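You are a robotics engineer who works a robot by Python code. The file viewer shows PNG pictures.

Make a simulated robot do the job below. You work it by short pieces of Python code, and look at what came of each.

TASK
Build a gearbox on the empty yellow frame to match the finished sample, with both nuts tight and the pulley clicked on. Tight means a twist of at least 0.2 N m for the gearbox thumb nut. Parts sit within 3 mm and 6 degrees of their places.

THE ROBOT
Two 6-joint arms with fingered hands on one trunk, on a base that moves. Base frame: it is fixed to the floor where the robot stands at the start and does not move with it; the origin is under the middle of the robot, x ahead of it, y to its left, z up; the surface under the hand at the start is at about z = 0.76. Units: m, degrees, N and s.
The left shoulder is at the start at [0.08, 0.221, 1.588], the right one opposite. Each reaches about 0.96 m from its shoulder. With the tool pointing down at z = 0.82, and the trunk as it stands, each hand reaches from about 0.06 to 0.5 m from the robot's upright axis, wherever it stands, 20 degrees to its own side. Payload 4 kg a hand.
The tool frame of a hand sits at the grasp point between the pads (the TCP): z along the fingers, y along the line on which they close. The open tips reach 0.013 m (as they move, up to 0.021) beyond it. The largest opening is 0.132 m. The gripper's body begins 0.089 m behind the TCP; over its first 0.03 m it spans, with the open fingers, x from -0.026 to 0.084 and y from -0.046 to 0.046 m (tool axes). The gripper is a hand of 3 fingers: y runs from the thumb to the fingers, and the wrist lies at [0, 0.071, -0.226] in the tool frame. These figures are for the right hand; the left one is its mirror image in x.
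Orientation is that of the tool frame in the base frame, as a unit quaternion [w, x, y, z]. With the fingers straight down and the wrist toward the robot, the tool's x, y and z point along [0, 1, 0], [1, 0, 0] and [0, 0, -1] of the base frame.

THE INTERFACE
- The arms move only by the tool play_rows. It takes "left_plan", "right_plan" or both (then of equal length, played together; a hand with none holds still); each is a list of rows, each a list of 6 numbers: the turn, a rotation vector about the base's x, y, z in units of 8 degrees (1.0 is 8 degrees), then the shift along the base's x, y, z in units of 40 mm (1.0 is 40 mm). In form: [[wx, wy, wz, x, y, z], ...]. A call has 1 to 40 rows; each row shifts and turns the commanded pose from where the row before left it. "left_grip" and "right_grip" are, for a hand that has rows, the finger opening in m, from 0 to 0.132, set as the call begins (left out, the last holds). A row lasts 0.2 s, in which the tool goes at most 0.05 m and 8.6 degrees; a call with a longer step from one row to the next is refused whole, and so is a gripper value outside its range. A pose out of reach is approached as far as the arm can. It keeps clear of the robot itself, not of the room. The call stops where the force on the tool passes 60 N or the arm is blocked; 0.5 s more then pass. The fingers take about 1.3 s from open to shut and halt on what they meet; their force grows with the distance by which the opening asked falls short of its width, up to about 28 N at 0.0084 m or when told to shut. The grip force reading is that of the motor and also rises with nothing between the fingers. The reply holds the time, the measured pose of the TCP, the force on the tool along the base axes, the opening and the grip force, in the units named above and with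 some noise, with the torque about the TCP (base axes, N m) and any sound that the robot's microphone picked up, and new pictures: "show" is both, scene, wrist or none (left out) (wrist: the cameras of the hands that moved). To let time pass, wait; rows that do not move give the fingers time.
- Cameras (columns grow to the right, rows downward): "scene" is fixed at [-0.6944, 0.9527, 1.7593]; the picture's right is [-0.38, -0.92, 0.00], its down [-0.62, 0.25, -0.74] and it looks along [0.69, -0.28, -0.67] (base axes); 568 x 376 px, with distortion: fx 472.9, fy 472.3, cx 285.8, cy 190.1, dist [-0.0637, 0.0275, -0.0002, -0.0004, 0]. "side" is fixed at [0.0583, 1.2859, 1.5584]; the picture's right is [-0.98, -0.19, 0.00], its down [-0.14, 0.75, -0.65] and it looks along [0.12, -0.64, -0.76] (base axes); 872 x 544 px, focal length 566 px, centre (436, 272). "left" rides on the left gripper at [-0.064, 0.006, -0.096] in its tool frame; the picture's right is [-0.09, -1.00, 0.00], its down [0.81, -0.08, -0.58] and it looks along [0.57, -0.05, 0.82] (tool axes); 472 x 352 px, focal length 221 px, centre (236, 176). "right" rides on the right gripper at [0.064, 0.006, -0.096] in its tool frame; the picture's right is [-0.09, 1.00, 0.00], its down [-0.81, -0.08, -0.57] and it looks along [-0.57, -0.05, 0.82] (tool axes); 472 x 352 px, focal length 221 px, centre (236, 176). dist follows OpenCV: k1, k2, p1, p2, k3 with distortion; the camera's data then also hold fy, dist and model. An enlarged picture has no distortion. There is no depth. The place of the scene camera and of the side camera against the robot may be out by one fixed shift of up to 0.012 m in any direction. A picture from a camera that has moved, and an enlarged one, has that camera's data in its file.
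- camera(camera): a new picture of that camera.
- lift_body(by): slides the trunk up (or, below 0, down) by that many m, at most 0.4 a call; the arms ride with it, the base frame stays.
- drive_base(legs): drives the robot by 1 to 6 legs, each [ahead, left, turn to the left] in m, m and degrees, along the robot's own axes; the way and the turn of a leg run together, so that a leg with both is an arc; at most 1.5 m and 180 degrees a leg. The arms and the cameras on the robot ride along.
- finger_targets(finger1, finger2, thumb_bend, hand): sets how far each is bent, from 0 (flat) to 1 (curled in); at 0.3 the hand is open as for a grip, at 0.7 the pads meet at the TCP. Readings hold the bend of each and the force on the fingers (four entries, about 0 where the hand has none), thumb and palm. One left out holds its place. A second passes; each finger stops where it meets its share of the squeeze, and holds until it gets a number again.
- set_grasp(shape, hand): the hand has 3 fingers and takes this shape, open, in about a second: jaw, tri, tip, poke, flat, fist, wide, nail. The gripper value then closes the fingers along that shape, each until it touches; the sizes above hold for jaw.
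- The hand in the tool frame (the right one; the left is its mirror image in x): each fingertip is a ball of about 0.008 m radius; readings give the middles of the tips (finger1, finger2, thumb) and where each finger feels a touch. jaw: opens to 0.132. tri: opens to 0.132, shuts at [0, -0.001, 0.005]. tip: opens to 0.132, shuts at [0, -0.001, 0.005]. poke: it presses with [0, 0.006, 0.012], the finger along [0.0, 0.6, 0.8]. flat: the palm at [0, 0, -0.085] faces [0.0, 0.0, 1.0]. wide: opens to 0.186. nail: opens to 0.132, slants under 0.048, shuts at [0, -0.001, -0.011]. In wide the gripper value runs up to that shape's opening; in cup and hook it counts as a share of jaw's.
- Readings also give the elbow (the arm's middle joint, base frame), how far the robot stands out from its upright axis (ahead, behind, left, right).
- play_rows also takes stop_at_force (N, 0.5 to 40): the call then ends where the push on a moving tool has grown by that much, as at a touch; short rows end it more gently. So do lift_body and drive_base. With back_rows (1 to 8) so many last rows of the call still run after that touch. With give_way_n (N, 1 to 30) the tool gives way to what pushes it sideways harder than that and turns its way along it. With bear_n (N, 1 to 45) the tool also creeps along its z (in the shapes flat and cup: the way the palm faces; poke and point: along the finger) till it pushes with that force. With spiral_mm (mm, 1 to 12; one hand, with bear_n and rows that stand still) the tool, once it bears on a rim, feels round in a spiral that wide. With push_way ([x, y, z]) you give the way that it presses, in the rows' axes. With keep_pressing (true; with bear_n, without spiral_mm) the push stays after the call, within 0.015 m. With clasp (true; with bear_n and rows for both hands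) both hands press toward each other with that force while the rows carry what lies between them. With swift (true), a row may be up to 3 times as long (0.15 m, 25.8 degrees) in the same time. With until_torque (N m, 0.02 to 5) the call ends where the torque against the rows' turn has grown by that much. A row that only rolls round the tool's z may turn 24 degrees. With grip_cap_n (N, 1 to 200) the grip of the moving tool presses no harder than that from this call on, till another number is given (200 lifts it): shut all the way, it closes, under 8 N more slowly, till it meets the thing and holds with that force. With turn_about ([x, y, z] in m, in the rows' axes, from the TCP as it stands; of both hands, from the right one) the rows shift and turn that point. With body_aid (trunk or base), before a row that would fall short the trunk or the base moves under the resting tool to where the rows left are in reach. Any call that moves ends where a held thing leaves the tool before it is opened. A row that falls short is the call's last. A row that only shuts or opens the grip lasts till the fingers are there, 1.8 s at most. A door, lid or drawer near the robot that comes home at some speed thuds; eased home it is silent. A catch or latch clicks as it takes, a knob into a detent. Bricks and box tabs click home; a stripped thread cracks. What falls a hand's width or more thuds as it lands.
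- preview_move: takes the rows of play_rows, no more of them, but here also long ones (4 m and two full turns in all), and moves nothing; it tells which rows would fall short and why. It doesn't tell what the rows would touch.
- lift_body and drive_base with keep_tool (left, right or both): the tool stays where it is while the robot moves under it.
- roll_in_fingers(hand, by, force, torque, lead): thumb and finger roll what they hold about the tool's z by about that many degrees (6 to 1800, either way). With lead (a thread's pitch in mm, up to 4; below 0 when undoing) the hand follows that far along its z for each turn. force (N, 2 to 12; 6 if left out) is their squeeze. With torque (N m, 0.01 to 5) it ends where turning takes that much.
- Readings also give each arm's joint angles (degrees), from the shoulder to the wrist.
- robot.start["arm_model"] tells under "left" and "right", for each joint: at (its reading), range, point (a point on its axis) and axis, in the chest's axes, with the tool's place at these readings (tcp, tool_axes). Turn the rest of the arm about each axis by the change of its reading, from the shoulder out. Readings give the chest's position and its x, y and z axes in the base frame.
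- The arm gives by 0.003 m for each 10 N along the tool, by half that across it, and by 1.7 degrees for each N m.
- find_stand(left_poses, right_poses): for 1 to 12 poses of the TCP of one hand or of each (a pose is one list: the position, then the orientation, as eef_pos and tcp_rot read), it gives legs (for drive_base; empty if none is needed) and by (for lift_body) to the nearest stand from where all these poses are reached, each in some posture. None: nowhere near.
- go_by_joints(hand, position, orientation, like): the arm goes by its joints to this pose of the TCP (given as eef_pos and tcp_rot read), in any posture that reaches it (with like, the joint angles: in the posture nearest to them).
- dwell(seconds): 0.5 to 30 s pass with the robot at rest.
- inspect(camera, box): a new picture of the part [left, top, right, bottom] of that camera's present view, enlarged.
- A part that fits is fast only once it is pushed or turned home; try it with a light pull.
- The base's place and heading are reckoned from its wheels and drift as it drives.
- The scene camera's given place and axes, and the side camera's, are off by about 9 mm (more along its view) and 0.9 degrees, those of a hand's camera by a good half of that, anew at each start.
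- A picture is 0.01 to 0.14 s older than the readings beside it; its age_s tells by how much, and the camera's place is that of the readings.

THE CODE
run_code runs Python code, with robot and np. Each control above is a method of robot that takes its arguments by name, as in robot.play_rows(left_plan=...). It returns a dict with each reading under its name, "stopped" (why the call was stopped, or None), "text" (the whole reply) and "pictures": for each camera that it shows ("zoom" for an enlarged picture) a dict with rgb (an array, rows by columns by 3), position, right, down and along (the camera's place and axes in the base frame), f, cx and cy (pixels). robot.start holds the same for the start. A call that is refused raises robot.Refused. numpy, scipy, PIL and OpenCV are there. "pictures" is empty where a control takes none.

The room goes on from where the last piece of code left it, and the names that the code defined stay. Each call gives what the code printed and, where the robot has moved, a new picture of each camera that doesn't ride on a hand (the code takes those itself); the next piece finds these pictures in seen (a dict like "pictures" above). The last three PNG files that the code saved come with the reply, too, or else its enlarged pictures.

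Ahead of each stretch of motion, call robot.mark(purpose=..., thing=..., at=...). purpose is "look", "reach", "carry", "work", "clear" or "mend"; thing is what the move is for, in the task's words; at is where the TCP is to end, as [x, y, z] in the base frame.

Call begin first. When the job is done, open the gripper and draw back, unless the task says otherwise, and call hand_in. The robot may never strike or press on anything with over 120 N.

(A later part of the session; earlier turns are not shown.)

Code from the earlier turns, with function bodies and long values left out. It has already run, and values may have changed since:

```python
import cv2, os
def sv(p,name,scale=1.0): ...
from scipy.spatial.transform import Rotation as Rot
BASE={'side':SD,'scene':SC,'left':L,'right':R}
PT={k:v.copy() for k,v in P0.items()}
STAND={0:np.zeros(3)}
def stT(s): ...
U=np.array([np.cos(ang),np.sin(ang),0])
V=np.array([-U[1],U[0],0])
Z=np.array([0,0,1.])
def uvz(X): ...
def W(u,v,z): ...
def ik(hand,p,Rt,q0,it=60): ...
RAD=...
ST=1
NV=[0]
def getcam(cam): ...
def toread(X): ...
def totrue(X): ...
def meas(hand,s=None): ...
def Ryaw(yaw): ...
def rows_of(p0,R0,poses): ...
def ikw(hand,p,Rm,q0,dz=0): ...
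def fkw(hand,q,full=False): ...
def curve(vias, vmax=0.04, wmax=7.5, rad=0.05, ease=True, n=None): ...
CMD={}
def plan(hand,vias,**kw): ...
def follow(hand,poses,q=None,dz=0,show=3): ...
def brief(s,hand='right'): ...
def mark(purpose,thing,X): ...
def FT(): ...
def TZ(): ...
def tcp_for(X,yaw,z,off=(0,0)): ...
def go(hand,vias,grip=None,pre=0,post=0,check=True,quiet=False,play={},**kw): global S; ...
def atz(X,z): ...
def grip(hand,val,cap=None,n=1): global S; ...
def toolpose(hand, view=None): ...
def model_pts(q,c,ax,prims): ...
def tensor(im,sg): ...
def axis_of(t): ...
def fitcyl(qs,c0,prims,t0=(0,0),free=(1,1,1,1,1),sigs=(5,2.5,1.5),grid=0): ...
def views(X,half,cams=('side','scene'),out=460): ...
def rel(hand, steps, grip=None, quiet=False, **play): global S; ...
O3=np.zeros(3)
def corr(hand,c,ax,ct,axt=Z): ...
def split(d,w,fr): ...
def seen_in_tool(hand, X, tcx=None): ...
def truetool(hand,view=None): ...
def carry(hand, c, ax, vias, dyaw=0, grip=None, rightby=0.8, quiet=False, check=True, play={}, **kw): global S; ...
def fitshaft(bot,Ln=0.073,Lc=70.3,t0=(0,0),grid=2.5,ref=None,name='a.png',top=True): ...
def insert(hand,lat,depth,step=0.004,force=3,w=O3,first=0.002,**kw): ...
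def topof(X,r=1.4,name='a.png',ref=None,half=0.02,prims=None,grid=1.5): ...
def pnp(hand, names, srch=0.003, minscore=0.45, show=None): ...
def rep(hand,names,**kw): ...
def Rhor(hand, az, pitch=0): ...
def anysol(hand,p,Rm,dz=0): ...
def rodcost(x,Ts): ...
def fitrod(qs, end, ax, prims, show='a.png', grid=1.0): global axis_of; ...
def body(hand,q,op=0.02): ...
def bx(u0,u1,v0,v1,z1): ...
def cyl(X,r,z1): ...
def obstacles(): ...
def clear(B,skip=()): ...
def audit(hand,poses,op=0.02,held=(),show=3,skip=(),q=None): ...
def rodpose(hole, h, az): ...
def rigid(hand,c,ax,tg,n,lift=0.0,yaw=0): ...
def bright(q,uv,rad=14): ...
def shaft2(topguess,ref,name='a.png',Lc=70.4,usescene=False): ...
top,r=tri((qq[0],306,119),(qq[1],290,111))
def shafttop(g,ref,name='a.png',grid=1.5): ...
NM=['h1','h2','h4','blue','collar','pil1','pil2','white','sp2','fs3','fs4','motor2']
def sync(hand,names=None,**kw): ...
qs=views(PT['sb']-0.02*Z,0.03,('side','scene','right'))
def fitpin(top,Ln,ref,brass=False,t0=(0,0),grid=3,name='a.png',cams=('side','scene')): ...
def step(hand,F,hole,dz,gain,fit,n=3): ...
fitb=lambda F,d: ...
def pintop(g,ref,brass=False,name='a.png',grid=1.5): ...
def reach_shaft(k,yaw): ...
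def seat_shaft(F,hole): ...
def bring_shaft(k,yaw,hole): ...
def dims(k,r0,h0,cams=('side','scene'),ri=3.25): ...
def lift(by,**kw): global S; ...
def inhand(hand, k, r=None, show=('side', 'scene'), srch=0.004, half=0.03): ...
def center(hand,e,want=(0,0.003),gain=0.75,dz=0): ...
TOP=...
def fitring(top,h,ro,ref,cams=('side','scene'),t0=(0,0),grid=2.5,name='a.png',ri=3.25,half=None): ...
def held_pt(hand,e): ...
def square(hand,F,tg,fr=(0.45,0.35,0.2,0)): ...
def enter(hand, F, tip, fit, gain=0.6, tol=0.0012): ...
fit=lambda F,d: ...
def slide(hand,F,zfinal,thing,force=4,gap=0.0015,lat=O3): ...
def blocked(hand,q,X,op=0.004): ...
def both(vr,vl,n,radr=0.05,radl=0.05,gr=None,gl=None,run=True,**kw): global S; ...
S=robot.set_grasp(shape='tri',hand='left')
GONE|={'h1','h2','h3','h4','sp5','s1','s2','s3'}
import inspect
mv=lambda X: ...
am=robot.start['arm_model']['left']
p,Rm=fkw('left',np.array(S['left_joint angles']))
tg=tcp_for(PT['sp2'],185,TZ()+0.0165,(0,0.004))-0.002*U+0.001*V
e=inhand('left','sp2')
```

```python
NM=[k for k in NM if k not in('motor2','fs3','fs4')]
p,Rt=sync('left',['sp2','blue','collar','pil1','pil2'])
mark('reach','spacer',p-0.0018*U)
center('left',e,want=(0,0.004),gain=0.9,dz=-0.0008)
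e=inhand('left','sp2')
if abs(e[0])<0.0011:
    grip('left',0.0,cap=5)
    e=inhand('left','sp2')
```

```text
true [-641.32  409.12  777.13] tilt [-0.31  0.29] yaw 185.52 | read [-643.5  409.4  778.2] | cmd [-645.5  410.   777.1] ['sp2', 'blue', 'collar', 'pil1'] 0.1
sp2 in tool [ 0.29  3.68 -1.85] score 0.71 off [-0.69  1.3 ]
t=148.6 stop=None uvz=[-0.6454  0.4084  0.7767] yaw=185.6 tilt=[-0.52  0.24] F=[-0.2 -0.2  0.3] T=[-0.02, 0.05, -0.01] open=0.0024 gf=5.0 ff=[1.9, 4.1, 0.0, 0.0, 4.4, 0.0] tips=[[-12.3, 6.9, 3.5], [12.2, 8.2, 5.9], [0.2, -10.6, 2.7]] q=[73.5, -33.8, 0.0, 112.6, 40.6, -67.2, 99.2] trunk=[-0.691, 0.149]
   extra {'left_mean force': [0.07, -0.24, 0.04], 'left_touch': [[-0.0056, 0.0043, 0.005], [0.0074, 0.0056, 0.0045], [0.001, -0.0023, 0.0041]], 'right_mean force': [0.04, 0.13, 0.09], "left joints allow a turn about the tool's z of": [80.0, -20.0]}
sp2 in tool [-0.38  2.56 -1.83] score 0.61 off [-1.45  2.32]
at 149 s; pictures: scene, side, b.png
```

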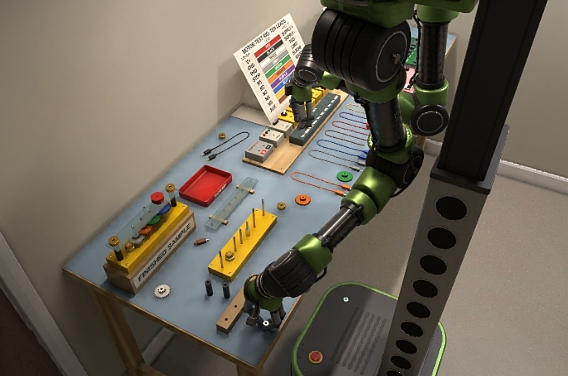

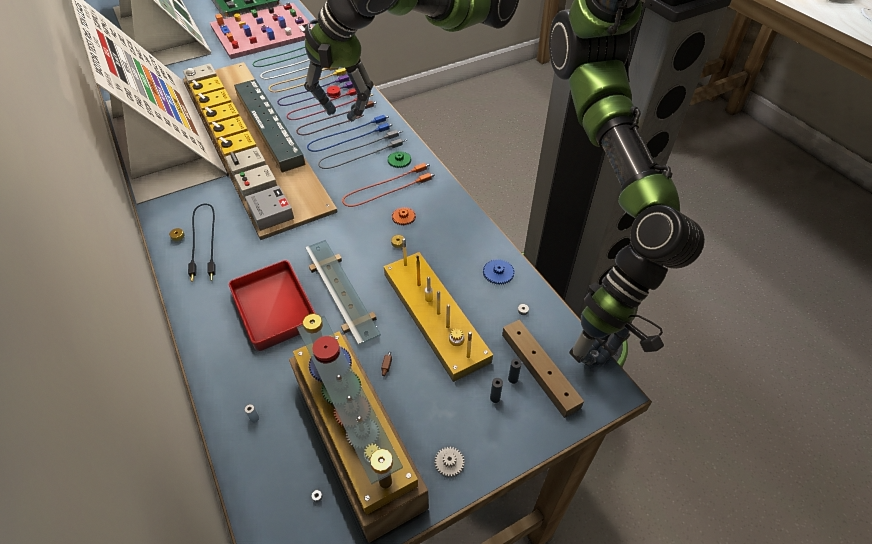

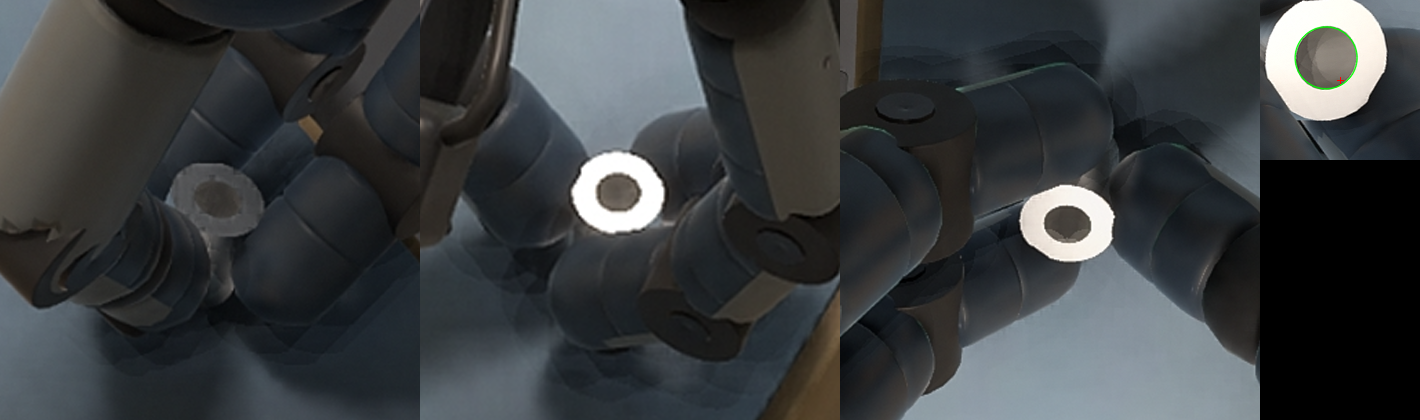

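```python
GONE.add('sp2'); E=e.copy(); H2=18.5
q0=np.array(S['left_joint angles'])
for y in (130,140,150,158,165,175,185):
    hov=tcp_for(TOP['h2'],y,TOP['h2'][2]+0.004+0.0167,E[:2]); low=tcp_for(PT['h2'],y,FT()+0.0167+0.001,E[:2])
    q,e1=ikw('left',toread(hov),Ryaw(y),q0); ql,e2=ikw('left',toread(low),Ryaw(y),q)
    print(y,q.round(),e1,ql.round(),e2,'blocked',blocked('left',q,TOP['h2']+0.004*Z),blocked('left',q,TOP['h2']+0.0225*Z),'clear',clear(body('left',ql,0.003),('sh2','frame')),clear(body('left',ql,0.016),('sh2','frame')))
```

```text
130 [  5. -20.   0. 119.  33. -76. 123.] 0.0 [  5. -19.   0. 108.  35. -68. 117.] 0.0 blocked [(-6, 1), (-2, 4)] [(5, 1), (-4, 7)] clear (-5, 'sh1', 4) (-1, 'sh1', 4)
140 [  3. -21.   0. 120.  28. -70. 134.] 0.0 [  3. -21.   0. 109.  30. -61. 128.] 0.0 blocked [(-4, 1), (-8, 4)] [(-3, 16), (-10, 7)] clear (0, 'sh1', 4) (2, 'sh1', 1)
150 [  1. -22.   0. 121.  22. -65. 145.] 0.0 [  1. -22.   0. 110.  24. -55. 141.] 0.0 blocked [(-2, 1), (-10, 4)] [(-5, 16), (-8, 7)] clear (5, 'sh1', 4) (4, 'sh1', 1)
158 [ -1. -23.   0. 121.  15. -61. 156.] 0.0 [ -1. -22.   0. 111.  17. -52. 153.] 0.0 blocked [(0, 1), (-6, 4)] [(-1, 16), (-3, 7)] clear (6, 'sh1', 1) (5, 'sh1', 1)
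165 [ -3. -23.   0. 121.   9. -59. 166.] 0.0 [ -3. -23.   0. 111.  10. -49. 164.] 0.0 blocked [(1, 1), (-5, 1)] [(5, 16), (1, 7)] clear (7, 'sh1', 1) (7, 'sh1', 1)
175 [ -6. -23.   0. 121.  -0. -58. 172.] 0.04833044423139984 [ -6. -23.   0. 111.  -0. -48. 172.] 0.04871452882029694 blocked [(0, 2), (-10, 4)] [(8, 2), (-4, 7)] clear (-8, 'sh1', 1) (-4, 'sh1', 1)
185 [ -9. -22.   0. 121. -10. -61. 172.] 0.12914545933810936 [ -9. -22.   0. 111. -11. -51. 172.] 0.14145680546705772 blocked [(6, 0), (-7, 3)] [(11, 16), (-7, 7)] clear (-9, 'sh1', 0) (-7, 'sh1', 0)
at 149 s; pictures: none, as the robot has not moved
```

```python
c=held_pt('left',[E[0],E[1],E[2]+H2/1000]); tip=TOP['h2']
mark('carry','spacer',tip+0.022*Z)
carry('left',c,Z,[(c+0.075*Z,0),(atz(c*0.45+tip*0.55,0.885),-12),(tip+0.032*Z,-23),(tip+0.005*Z,-23)],rad=[0.05,0.06,0.02],vmax=0.035)
rel('left',[(O3,O3)],quiet=True)
top=held_pt('left',E); getcam('left'); NV[0]+=1
qs=views(top-0.012*Z,0.025,('side','scene','left')); sv(np.hstack([q['rgb'] for q in qs]),'b.png')
```

```text
left hand would fall short: row 3, 4, 5, 6, 7, 8, 9, 10, 11 (row 3: the arm would meet the robot's body; short by 0.004 m and 0.0 degrees; another posture of the arm reaches the last pose; with body_aid the robot looks for a place from which the rows are in reach)
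left fingertips at the last pose, as now bent (base frame): [[0.151, 0.746, 0.862], [0.159, 0.723, 0.86], [0.171, 0.741, 0.863]]
0 [-0.643  0.409  0.793] 186 [ 72 -34   0 115  40 -68 102] 0.0
3 [-0.607  0.445  0.869] 181 [ 55 -38   0 130  34 -69 120] 0.0
6 [-0.539  0.512  0.896] 173 [ 21 -35   0 133  20 -63 148] 0.0
9 [-0.468  0.582  0.893] 164 [ -1 -25   0 127  11 -64 163] 0.0
11 [-0.46   0.591  0.866] 163 [ -3 -23   0 122  11 -59 162] 0.0
Traceback (most recent call last):
  File "code112", line 4, in <module>
    carry('left',c,Z,[(c+0.075*Z,0),(atz(c*0.45+tip*0.55,0.885),-12),(tip+0.032*Z,-23),(tip+0.005*Z,-23)],rad=[0.05,0.06,0.02],vmax=0.035)
    ~~~~~^^^^^^^^^^^^^^^^^^^^^^^^^^^^^^^^^^^^^^^^^^^^^^^^^^^^^^^^^^^^^^^^^^^^^^^^^^^^^^^^^^^^^^^^^^^^^^^^^^^^^^^^^^^^^^^^^^^^^^^^^^^^^^^^^
  File "code44", line 14, in carry
    if not t.startswith('every row'): print(t); follow(hand,poses); raise Exception('not in reach')
                                                                    ^^^^^^^^^^^^^^^^^^^^^^^^^^^^^^^
Exception: not in reach
at 149 s; pictures: scene, side
```

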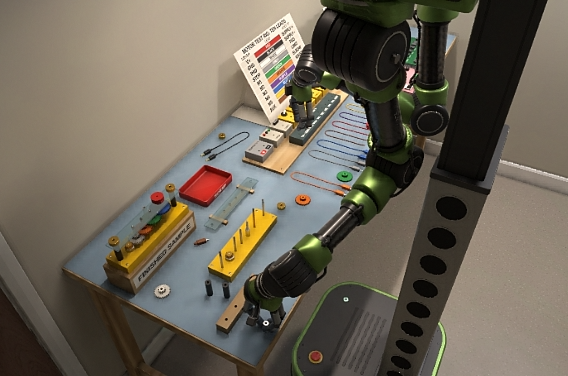

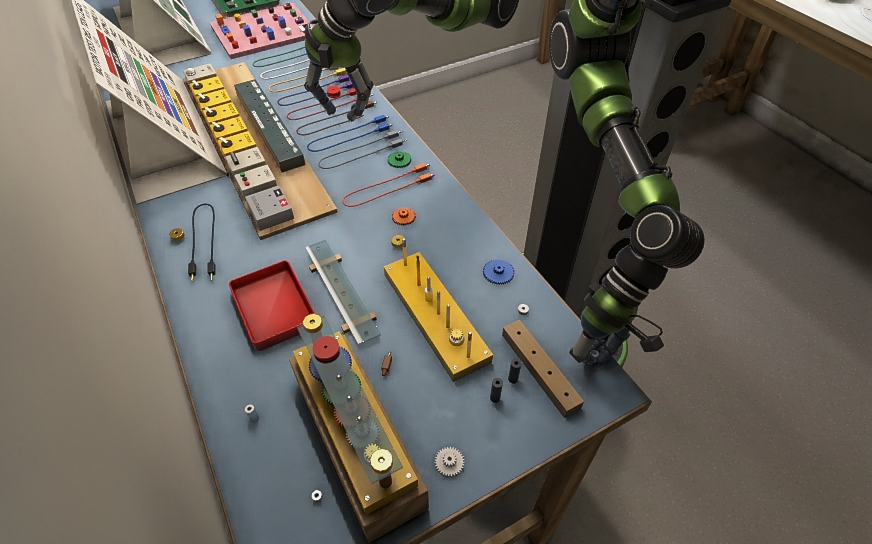

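```python
def cposes(hand,c,ax,vias,rightby=0.8,**kw):
    p0,R0=CMD.get(hand) or meas(hand); A,b=stT(STAND[ST]); pt=totrue(p0)
    cv=curve([np.r_[c,0]]+[np.r_[v[0],v[1]] for v in vias],**kw); n=len(cv)
    w=np.cross(ax,Z); w=w/(np.linalg.norm(w)+1e-12)*np.arcsin(np.linalg.norm(w)); poses=[]
    for i,x in enumerate(cv):
        Rd=Rot.from_rotvec(np.radians(x[3])*Z).as_matrix()@Rot.from_rotvec(w*min(1,(i+1)/n/rightby)).as_matrix()
        poses.append((toread(x[:3]+Rd@(pt-c)),A.T@Rd@A@R0))
    return poses
def pv(hand,poses):
    t=robot.preview_move(**{hand+'_plan':rows_of(*(CMD.get(hand) or meas(hand)),poses)})['text']; return t.split('\n')[0][:230]
opts={'a':[(c+0.05*Z,0),(W(-0.60,0.50,0.835),-8),(W(-0.53,0.555,0.868),-17),(tip+0.022*Z,-23),(tip+0.005*Z,-23)],
      'b':[(c+0.05*Z,0),(W(-0.61,0.54,0.868),-10),(tip+0.025*Z,-23),(tip+0.005*Z,-23)],
      'c':[(c+0.045*Z,0),(W(-0.56,0.51,0.825),-10),(W(-0.48,0.555,0.865),-20),(tip+0.02*Z,-23),(tip+0.005*Z,-23)]}
for k,v in opts.items():
    P=cposes('left',c,Z,v,rad=0.04,vmax=0.035); print(k,len(P),pv('left',P)); audit('left',P,0.003,held=[((0,0.003,0.012),0.008)],show=2)
```

```text
a 11 left hand would fall short: row 3, 4, 5, 6, 7, 8, 9, 10, 11 (row 3: the arm would meet the robot's body; short by 0.027 m and 2.0 degrees; another posture of the arm reaches the last pose; with body_aid the robot looks for a place
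0 [-0.643  0.409  0.793] [ 72 -34   0 115  40 -68 102] dq 3 0.0 (19, 'table', 0) (11, 'table', 0) other arm 160
2 [-0.624  0.45   0.837] [ 56 -35   0 123  35 -67 117] dq 11 0.0 (43, 'rack', 2) (42, 'rack', 0) other arm 182
4 [-0.59   0.506  0.856] [ 36 -32   0 125  28 -63 134] dq 10 0.0 (40, 'pil1', 2) (40, 'pil1', 0) other arm 241
6 [-0.541  0.547  0.878] [ 18 -29   0 127  20 -63 148] dq 8 0.0 (30, 'stA', 2) (36, 'stA', 0) other arm 270
8 [-0.481  0.58   0.883] [  2 -25   0 125  13 -62 159] dq 8 0.0 (28, 'sh1', 2) (21, 'sh1', 0) other arm 214
10 [-0.46   0.591  0.866] [ -3 -23   0 122  11 -59 162] dq 2 0.0 (12, 'sh2', 2) (2, 'sh2', 0) other arm 200
b 12 left hand would fall short: row 3, 4, 5, 6, 7, 8, 9, 10, 11, 12 (row 3: the arm would meet the robot's body; short by 0.022 m and 1.0 degrees; another posture of the arm reaches the last pose; with body_aid the robot looks for a p
0 [-0.643  0.409  0.793] [ 72 -34   0 115  40 -68 102] dq 3 0.0 (18, 'table', 0) (10, 'table', 0) other arm 160
2 [-0.634  0.447  0.843] [ 59 -34   0 124  35 -69 116] dq 9 0.0 (49, 'rack', 2) (48, 'rack', 0) other arm 180
4 [-0.618  0.507  0.869] [ 42 -29   0 126  29 -68 132] dq 8 0.0 (49, 'pil1', 2) (46, 'pil1', 0) other arm 234
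6 [-0.576  0.553  0.885] [ 26 -26   0 126  23 -67 143] dq 8 0.0 (31, 'stA', 2) (36, 'stA', 0) other arm 276
8 [-0.513  0.574  0.886] [ 10 -26   0 126  16 -64 154] dq 8 0.0 (32, 'sh1', 2) (30, 'sh1', 0) other arm 241
10 [-0.462  0.59   0.876] [ -2 -23   0 123  11 -61 162] dq 4 0.0 (20, 'sh2', 2) (11, 'sh2', 0) other arm 199
11 [-0.46   0.591  0.866] [ -3 -23   0 122  11 -59 162] dq 2 0.0 (12, 'sh2', 2) (2, 'sh2', 0) other arm 200
c 11 left hand would fall short: row 3, 4, 5, 6, 7, 8, 9, 10, 11 (row 3: the arm would meet the robot's body; short by 0.03 m and 2.0 degrees; another posture of the arm reaches the last pose; with body_aid the robot looks for a place 
0 [-0.643  0.41   0.793] [ 72 -34   0 115  40 -68 102] dq 3 0.0 (18, 'table', 0) (10, 'table', 0) other arm 160
2 [-0.612  0.447  0.829] [ 55 -37   0 123  35 -64 117] dq 11 0.0 (36, 'rack', 2) (38, 'rack', 0) other arm 181
4 [-0.57   0.497  0.84 ] [ 32 -35   0 124  26 -57 136] dq 11 0.0 (42, 'rack', 0) (34, 'rack', 0) other arm 248
6 [-0.52   0.534  0.861] [ 13 -32   0 126  17 -57 152] dq 9 0.0 (34, 'sh1', 5) (53, 'sh1', 0) other arm 256
8 [-0.471  0.571  0.881] [  0 -27   0 126  11 -61 162] dq 6 0.0 (26, 'sh2', 2) (24, 'sh2', 0) other arm 206
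10 [-0.46   0.591  0.866] [ -3 -23   0 122  11 -59 162] dq 2 0.0 (12, 'sh2', 2) (2, 'sh2', 0) other arm 200
at 149 s; pictures: scene, side
```

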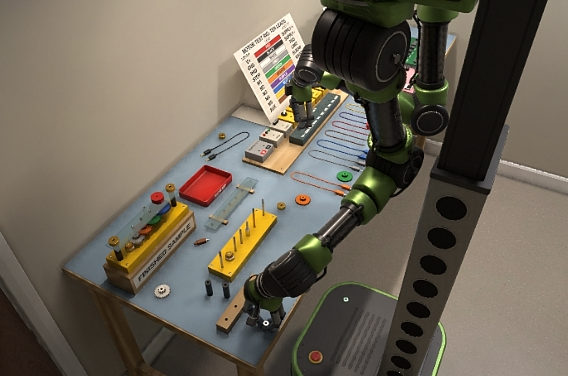

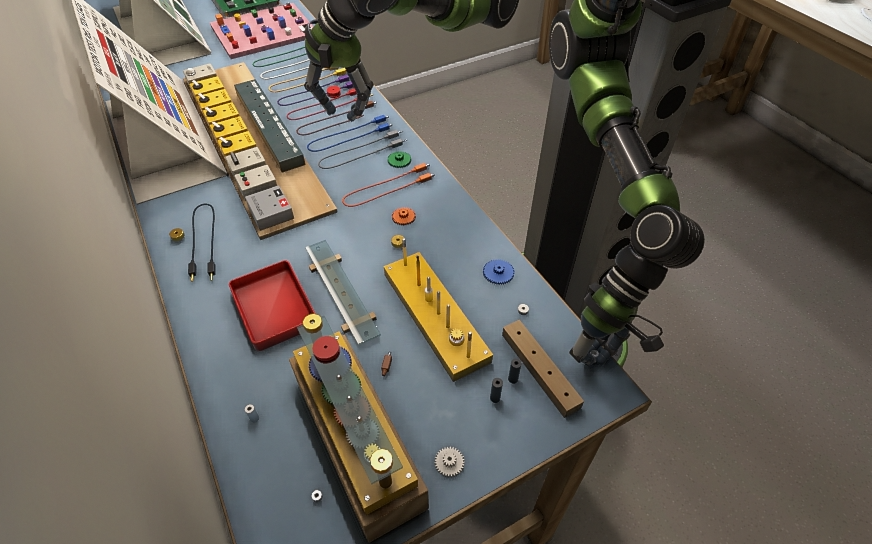

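```python
opts={'a':[(c+0.035*Z,0),(W(-0.665,0.50,0.83),-6),(W(-0.58,0.585,0.88),-15),(tip+0.028*Z,-23),(tip+0.005*Z,-23)],
      'b':[(c+0.035*Z,0),(W(-0.68,0.49,0.83),-6),(W(-0.60,0.60,0.88),-15),(tip+0.028*Z,-23),(tip+0.005*Z,-23)],
      'c':[(c+0.035*Z,0),(W(-0.70,0.47,0.825),-4),(W(-0.62,0.61,0.88),-15),(tip+0.028*Z,-23),(tip+0.005*Z,-23)]}
for k,v in opts.items():
    P=cposes('left',c,Z,v,rad=[0.03,0.06,0.06,0.02],vmax=0.04); print(k,len(P),pv('left',P)); audit('left',P,0.003,held=[((0,0.003,0.012),0.008)],show=2)
```

```text
a 12 left hand would fall short: row 3, 4, 5, 6, 7, 8, 9, 10, 11 (row 3: the arm would meet the robot's body; short by 0.027 m and 2.0 degrees; another posture of the arm reaches the last pose; with body_aid the robot looks for a place
0 [-0.644  0.411  0.794] [ 72 -34   0 116  40 -68 102] dq 3 0.0 (20, 'table', 0) (12, 'table', 0) other arm 161
2 [-0.656  0.467  0.833] [ 57 -29   0 120  35 -69 117] dq 8 0.0 (35, 'rack', 2) (30, 'rack', 0) other arm 205
4 [-0.636  0.529  0.862] [ 42 -24   0 122  29 -69 131] dq 8 0.0 (42, 'pil1', 2) (36, 'pil1', 0) other arm 250
6 [-0.585  0.573  0.888] [ 26 -22   0 124  23 -69 143] dq 8 0.0 (30, 'stA', 2) (29, 'stA', 0) other arm 284
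8 [-0.515  0.589  0.893] [ 10 -23   0 126  17 -66 154] dq 8 0.0 (36, 'stA', 1) (33, 'sh1', 0) other arm 243
10 [-0.461  0.591  0.877] [ -2 -23   0 123  11 -61 163] dq 4 0.0 (22, 'sh2', 2) (13, 'sh2', 0) other arm 198
11 [-0.46   0.591  0.866] [ -3 -23   0 122  11 -59 162] dq 2 0.0 (12, 'sh2', 2) (2, 'sh2', 0) other arm 200
b 12 left hand would fall short: row 4, 5, 6, 7, 8, 9, 10, 11 (row 4: the arm would meet the robot's body; short by 0.036 m and 2.0 degrees; another posture of the arm reaches the last pose; with body_aid the robot looks for a place fr
0 [-0.644  0.411  0.796] [ 72 -34   0 116  39 -69 103] dq 3 0.0 (21, 'table', 0) (13, 'table', 0) other arm 161
2 [-0.667  0.469  0.837] [ 59 -27   0 119  35 -71 117] dq 7 0.0 (39, 'rack', 2) (33, 'rack', 0) other arm 211
4 [-0.648  0.536  0.867] [ 43 -22   0 121  30 -71 130] dq 8 0.0 (47, 'pil1', 0) (43, 'pil1', 0) other arm 257
6 [-0.596  0.588  0.89 ] [ 27 -19   0 123  24 -71 142] dq 8 0.0 (35, 'stA', 0) (36, 'stA', 0) other arm 290
8 [-0.52   0.596  0.892] [ 11 -22   0 125  17 -67 153] dq 8 0.0 (33, 'stA', 1) (35, 'stA', 0) other arm 248
10 [-0.461  0.591  0.878] [ -2 -23   0 123  11 -61 163] dq 5 0.0 (23, 'sh2', 2) (13, 'sh2', 0) other arm 198
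11 [-0.46   0.591  0.866] [ -3 -23   0 121  11 -59 162] dq 2 0.0 (12, 'sh2', 2) (2, 'sh2', 0) other arm 200
c 13 every row is in reach
0 [-0.644  0.41   0.795] [ 72 -34   0 116  39 -69 102] dq 3 0.0 (21, 'table', 0) (13, 'table', 0) other arm 161
2 [-0.682  0.459  0.835] [ 63 -26   0 118  36 -73 114] dq 5 0.0 (38, 'rack', 2) (35, 'rack', 0) other arm 212
4 [-0.668  0.527  0.863] [ 48 -21   0 119  31 -73 126] dq 8 0.0 (55, 'pil1', 0) (56, 'pil1', 0) other arm 255
6 [-0.628  0.587  0.887] [ 33 -17   0 120  26 -73 138] dq 7 0.0 (57, 'stA', 0) (56, 'pil2', 0) other arm 287
8 [-0.556  0.604  0.894] [ 18 -19   0 123  21 -69 147] dq 7 0.0 (30, 'stA', 0) (23, 'stA', 0) other arm 283
10 [-0.48   0.593  0.89 ] [  2 -23   0 125  13 -64 159] dq 8 0.0 (34, 'sh1', 1) (27, 'sh1', 0) other arm 212
12 [-0.46   0.591  0.866] [ -3 -23   0 121  11 -59 162] dq 2 0.0 (12, 'sh2', 2) (2, 'sh2', 0) other arm 200
at 149 s; pictures: scene, side
```

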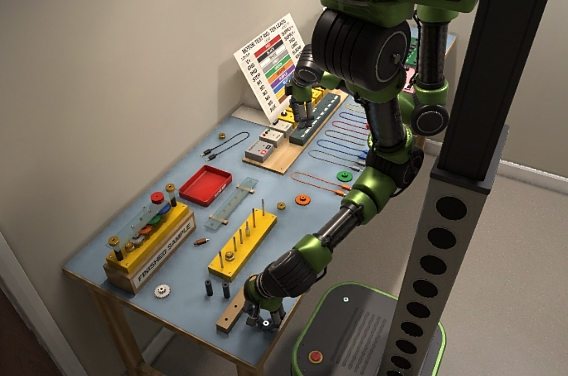

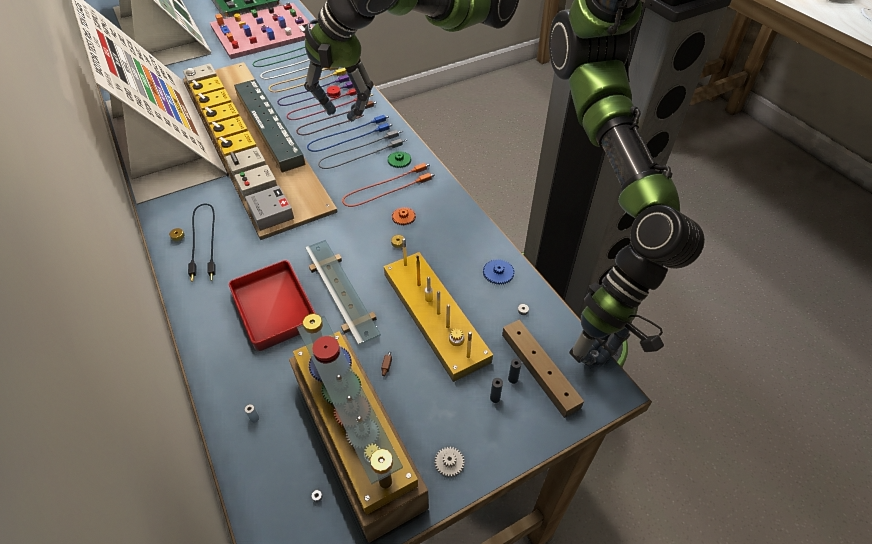

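```python
mark('carry','spacer',tip+0.022*Z)
carry('left',c,Z,opts['c'],rad=[0.03,0.06,0.06,0.02],vmax=0.04)
top=held_pt('left',E); getcam('left'); NV[0]+=1
qs=views(top-0.012*Z,0.025,('side','scene','left')); sv(np.hstack([q['rgb'] for q in qs]),'b.png')
```

```text
13 rows; off target mm [-3.9  0.6  1.5]
t=152.4 stop=None uvz=[-0.4635  0.5913  0.8678] yaw=162.2 tilt=[-0.02  0.47] F=[ 0.7 -0.4 -0.4] T=[-0.01, 0.02, 0.0] open=0.0001 gf=4.6 ff=[2.1, 4.5, 0.0, 0.0, 4.4, 0.0] tips=[[-11.9, 7.4, 4.6], [12.2, 8.2, 5.9], [0.2, -8.8, 4.3]] q=[-2.3, -23.8, 0.0, 122.2, 11.7, -59.5, 161.8] trunk=[-0.691, 0.149]
   extra {'left_touch': [[-0.0051, 0.0051, 0.0055], [0.0078, 0.005, 0.0047], [0.001, -0.0029, 0.0032]], "left joints allow a turn about the tool's z of": [90.0, 0.0]}
at 152 s; pictures: scene, side, b.png
```

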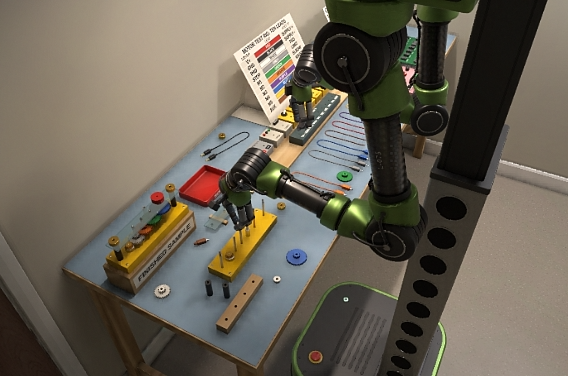

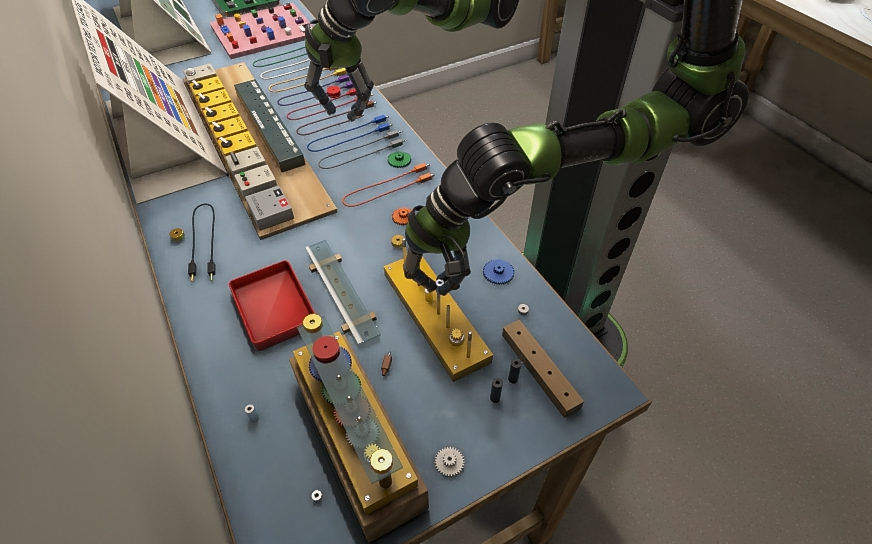

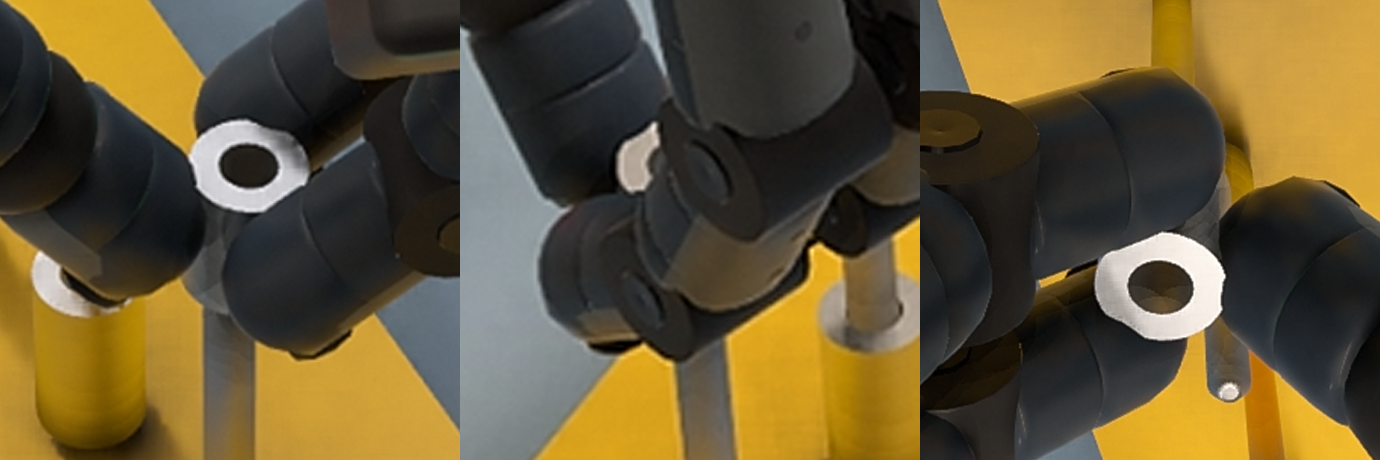

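```python
for k in ('h1','h2','h3'): PT['t'+k]=TOP[k].copy(); RAD['t'+k]=-1.3
PT['th4']=TOP['h4'].copy(); RAD['th4']=-0.9
p,Rt=rep('left',['th1','th3','th4','stB','fs1','fs2','fs3','fs4','nutA','orange','blue','collar','green','stA'],minscore=0.3,show='a.png')
sv(cv2.resize(BASE['left']['rgb'],None,fx=2,fy=2,interpolation=cv2.INTER_CUBIC),'b.png')
```

```text
true [-460.8   589.97  867.03] tilt [0.12 0.43] yaw 162.18 | read [-463.5  591.3  867.8] | cmd [-459.6  590.7  866.3] ['th1', 'th3', 'th4', 'fs2', 'nutA', 'orange', 'collar'] 0.5
at 152 s; pictures: a.png, b.png
```

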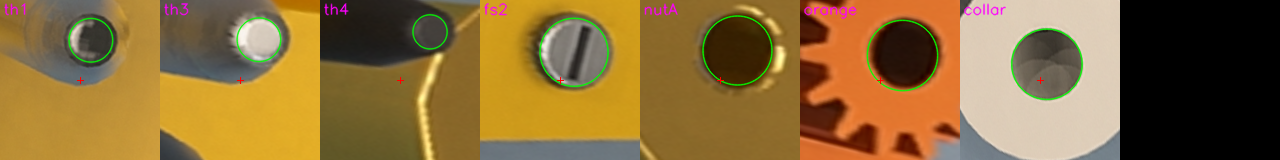

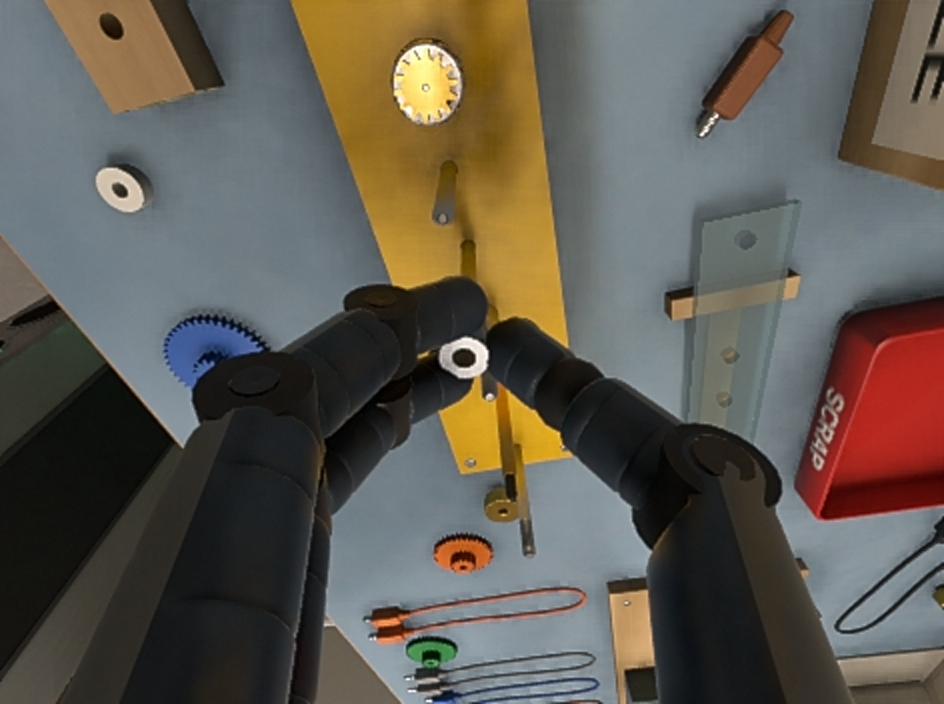

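```python
LN=['th1','th3','th4','fs2','nutA','orange','collar','stB','motor2']
top=p+Rt@E
F=fitring(top,H2,6.5,tip,cams=('side','left'))
print((Rt.T@(F['top']-p)*1000).round(2))
```

```text
top [-2.29 -1.02 24.64] bottom [-2.63 -0.4   6.15] tilt [ 1.04 -1.92] 0.44
[-1.42  3.11 -2.26]
at 152 s; pictures: a.png
```

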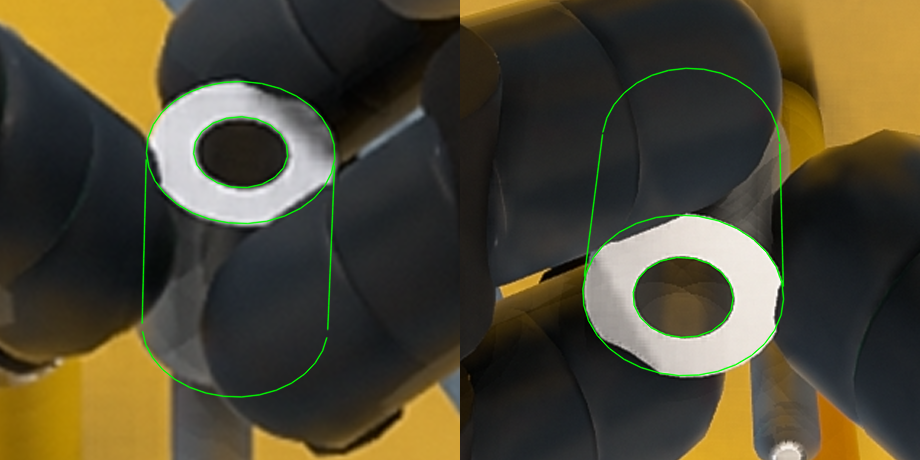

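```python
def enh(im,g=0.6): return (255*(im/255.)**g).astype(np.uint8)
def showfit(F,prims,X,half,cams,name='a.png',out=560,g=0.6):
    qs=views(X,half,cams,out); ims=[]
    for q in qs:
        im=enh(q['rgb'],g)
        for p_ in model_pts(q,F['top'],F['ax'],prims):
            for pt_ in p_: cv2.circle(im,(int((pt_[0]-.5)*16),int((pt_[1]-.5)*16)),16,(0,255,0),-1,cv2.LINE_AA,4)
        ims.append(im)
    sv(np.hstack(ims),name)
showfit(F,[('sil',-1,-H2,6.5),('circ',-H2,6.5),('circ',-H2,3.25)],F['c']+0.003*Z,0.012,('side','left','scene'))
```

```text
at 152 s; pictures: a.png
```

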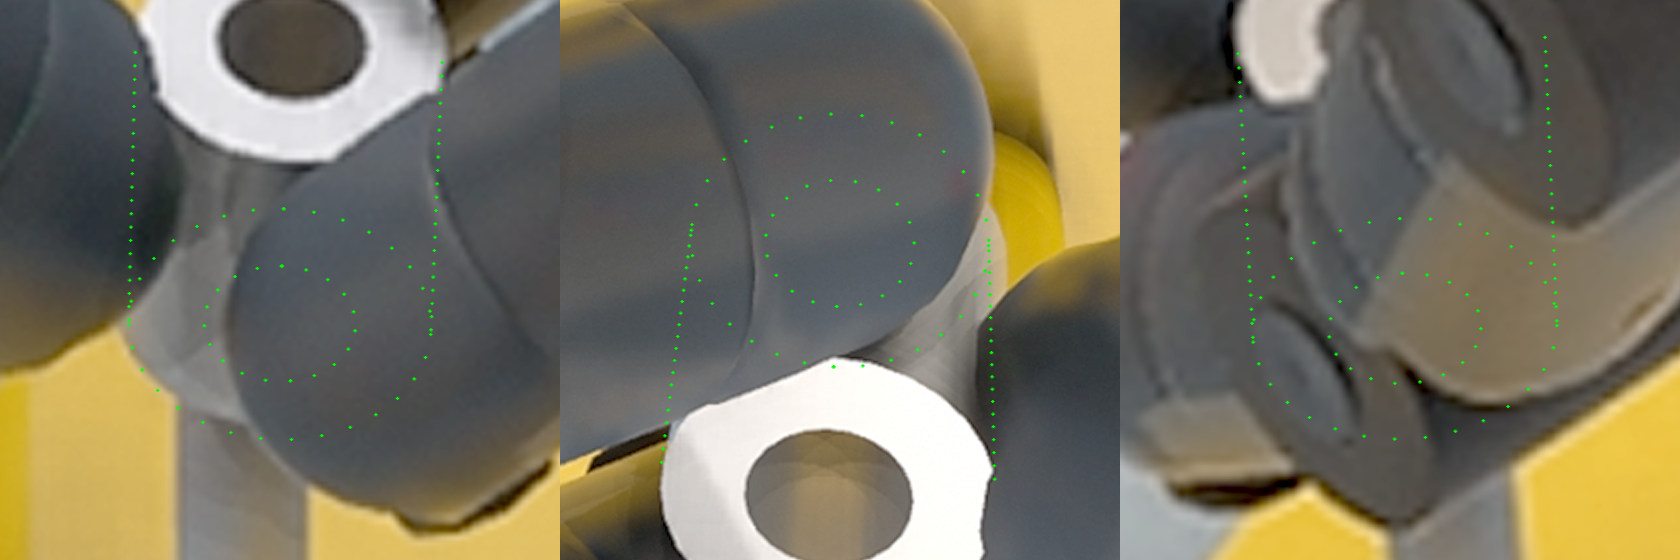

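```python
H2=18.0
F['tilt']=np.array([0.5,-3.3]); F['ax']=axis_of(F['tilt']); F['c']=F['top']-H2/1000*F['ax']; print(uvz(F['c']-tip)*1000)
mark('carry','spacer',tip+0.019*Z)
square('left',F,tip+0.003*Z)
def fitL(F,d,h=None,ro=6.5,ri=3.25,names=None,cams=('side','left'),hand='left'):
    h=h or H2
    if hand in cams: p,Rt=rep(hand,names or LN,minscore=0.3)
    qs=views(F['top']+d-h/2000*Z,0.016,cams,out=460)
    G=fitcyl(qs,F['top']+d,[('circ',0,ri),('circ',0,ro)],t0=F['tilt'],free=(1,1,1,0,0),sigs=(4,2),grid=2.5)
    G=dict(top=G['c'],c=G['c']-h/1000*F['ax'],ax=F['ax'],tilt=F['tilt'],score=G['score'])
    print('top',(uvz(G['top']-tip)*1000).round(2),'foot',(uvz(G['c']-tip)*1000).round(2),round(G['score'],2))
    showfit(G,[('circ',0,ri),('sil',-1,-h,ro),('front',-h,ro)],G['top']-h/1800*Z,0.016,cams); return G
F0=dict(top=tip+(0.003+H2/1000)*Z,tilt=np.zeros(2),ax=Z)
F=fitL(F0,O3)
```

```text
[-2.4455  0.0135  6.6712]
true [-458.79  591.76  862.83] tilt [ 0.57 -2.91] yaw 162.17 | read [-459.5  591.3  862. ] | cmd [-457.3  591.5  862.5] ['th1', 'th3', 'th4', 'fs2', 'nutA', 'orange', 'collar', 'motor2'] 1.0
top [-0.75  1.06 21.15] foot [-0.75  1.06  3.15] 0.74
at 153 s; pictures: scene, side, a.png
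```

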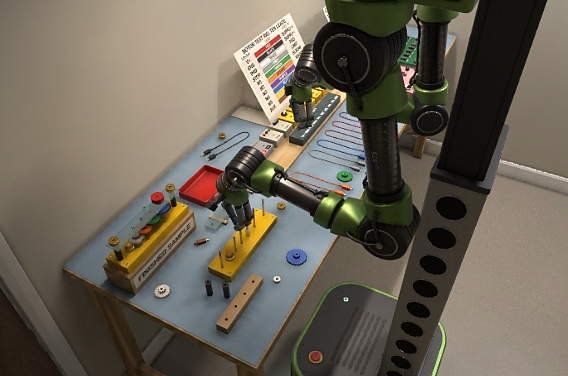

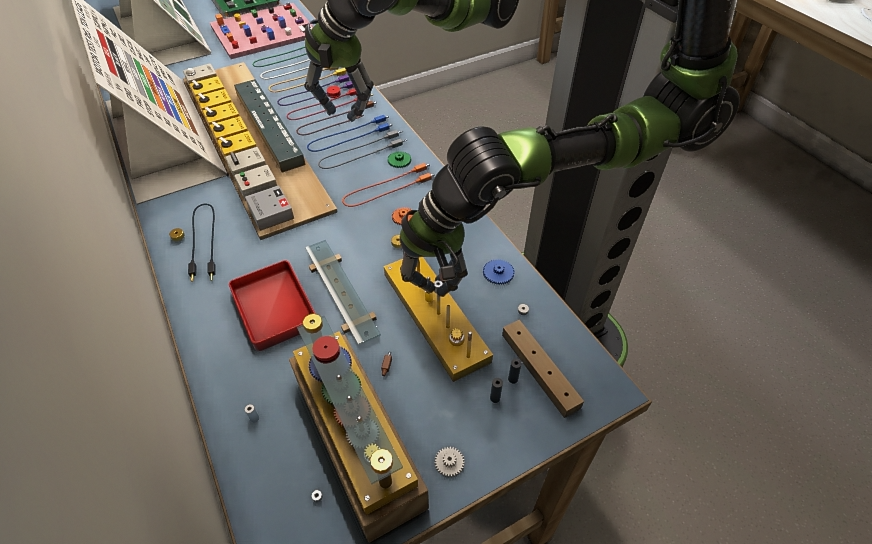

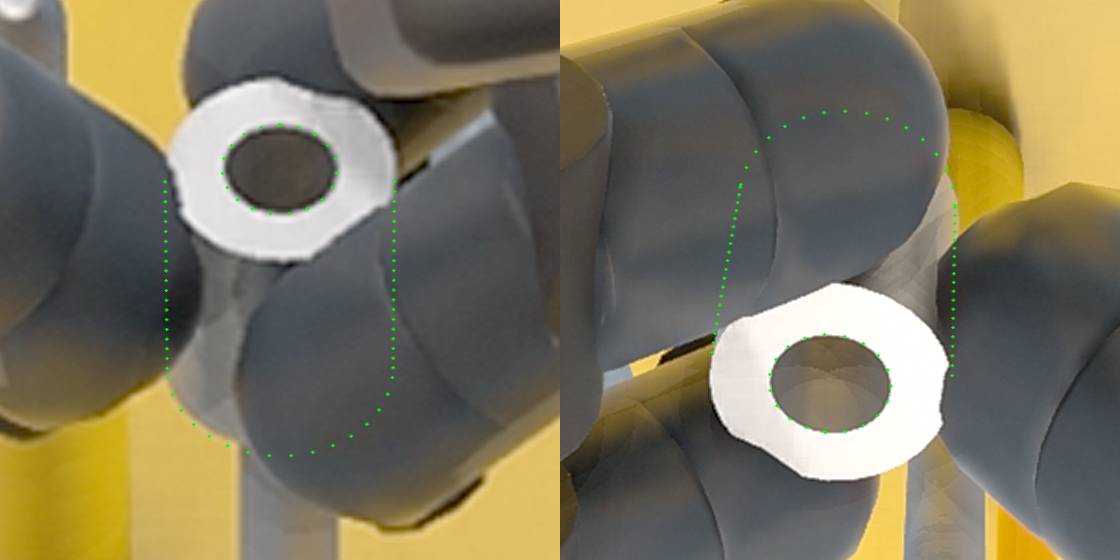

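```python
mark('carry','spacer',tip+0.013*Z)
F,ok=enter('left',F,tip,fitL); print(ok); brief(S,'left')
```

```text
true [-458.17  590.9   860.09] tilt [ 0.55 -3.02] yaw 162.17 | read [-460.   592.4  859.9] | cmd [-456.9  590.9  860.1] ['th1', 'th3', 'fs2', 'nutA', 'orange', 'collar'] 0.5
top [ 0.72 -0.1  17.24] foot [ 0.72 -0.1  -0.76] 0.75
   commanded [ 0.45 -0.64 -2.45] error [ 1.02 -0.53 -1.46] F [0.0, -0.1, 0.4] ff [2.1, 4.6, 0.1, 0.0, 4.3, 0.0] None
true [-458.6   590.82  858.69] tilt [ 0.56 -3.02] yaw 162.17 | read [-461.3  592.6  858.6] | cmd [-457.2  590.9  857.8] ['th1', 'th3', 'th4', 'fs2', 'orange', 'collar'] 0.5
top [ 0.32 -0.2  15.73] foot [ 0.32 -0.2  -2.27] 0.75
   commanded [-0.37  0.05 -2.24] error [-0.03 -0.15  0.73] F [-0.1, -0.4, -0.1] ff [2.1, 4.5, 0.1, 0.0, 4.3, 0.0] None
True
t=155.4 stop=None uvz=[-0.4613  0.5926  0.8586] yaw=162.2 tilt=[ 0.53 -3.07] F=[ 0.2 -0.3 -0.1] T=[-0.02, 0.01, -0.01] open=0.0001 gf=4.9 ff=[2.1, 4.5, 0.1, 0.0, 4.3, 0.0] tips=[[-11.9, 7.4, 4.6], [12.2, 8.2, 5.9], [0.2, -8.8, 4.3]] q=[-2.3, -21.6, 0.0, 119.8, 11.9, -62.7, 162.7] trunk=[-0.691, 0.149]
   extra {'left_touch': [[-0.005, 0.0051, 0.0055], [0.0067, 0.0052, 0.004], [0.0017, -0.0023, 0.004]], "left joints allow a turn about the tool's z of": [90.0, 0.0]}
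at 155 s; pictures: scene, side, a.png
```

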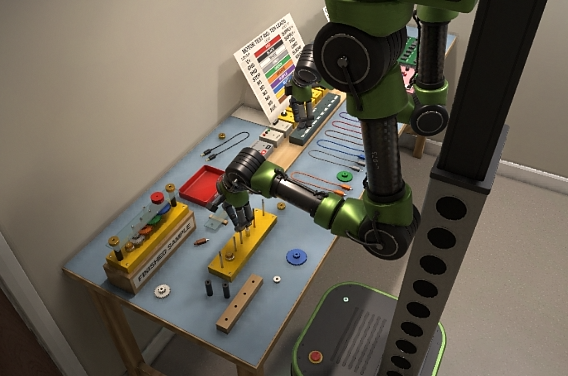

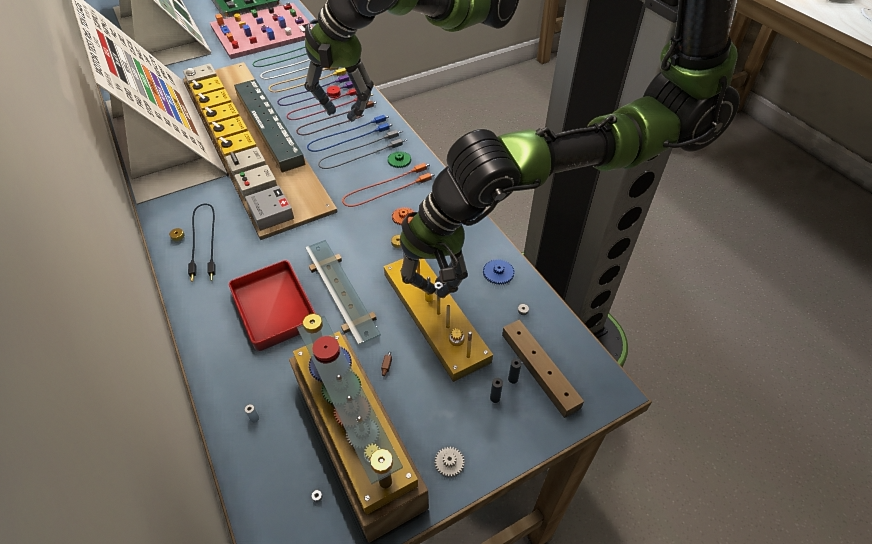

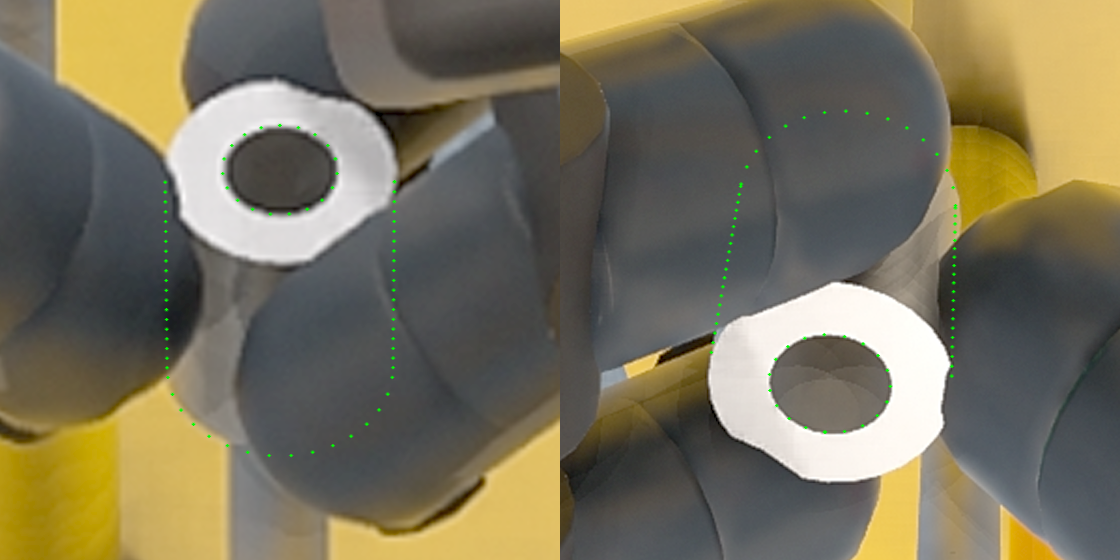

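```python
slide('left',F,FT(),'spacer',force=4,gap=0.0015)
qs=views(PT['h2']+0.012*Z,0.025,('side','scene')); getcam('left'); NV[0]+=1; qs+=views(PT['h2']+0.012*Z,0.025,('left',)); sv(np.hstack([enh(q['rgb'],.8) for q in qs]),'b.png')
```

```text
t=158.2 stop=None uvz=[-0.4613  0.5918  0.8039] yaw=162.2 tilt=[ 0.53 -3.07] F=[-0.3  0.8  0.2] T=[-0.01, -0.01, 0.0] open=0.0001 gf=4.9 ff=[2.2, 4.6, 0.1, 0.0, 4.3, 0.0] tips=[[-11.9, 7.4, 4.6], [12.2, 8.2, 5.9], [0.2, -8.8, 4.3]] q=[-2.3, -21.2, 0.0, 110.5, 13.0, -54.0, 160.5] trunk=[-0.691, 0.149]
   extra {'left_touch': [[-0.005, 0.0052, 0.0054], [0.0069, 0.0042, 0.0049], [0.0011, -0.0023, 0.0037]], "left joints allow a turn about the tool's z of": [100.0, 0.0]}
at 158 s; pictures: scene, side, b.png
```

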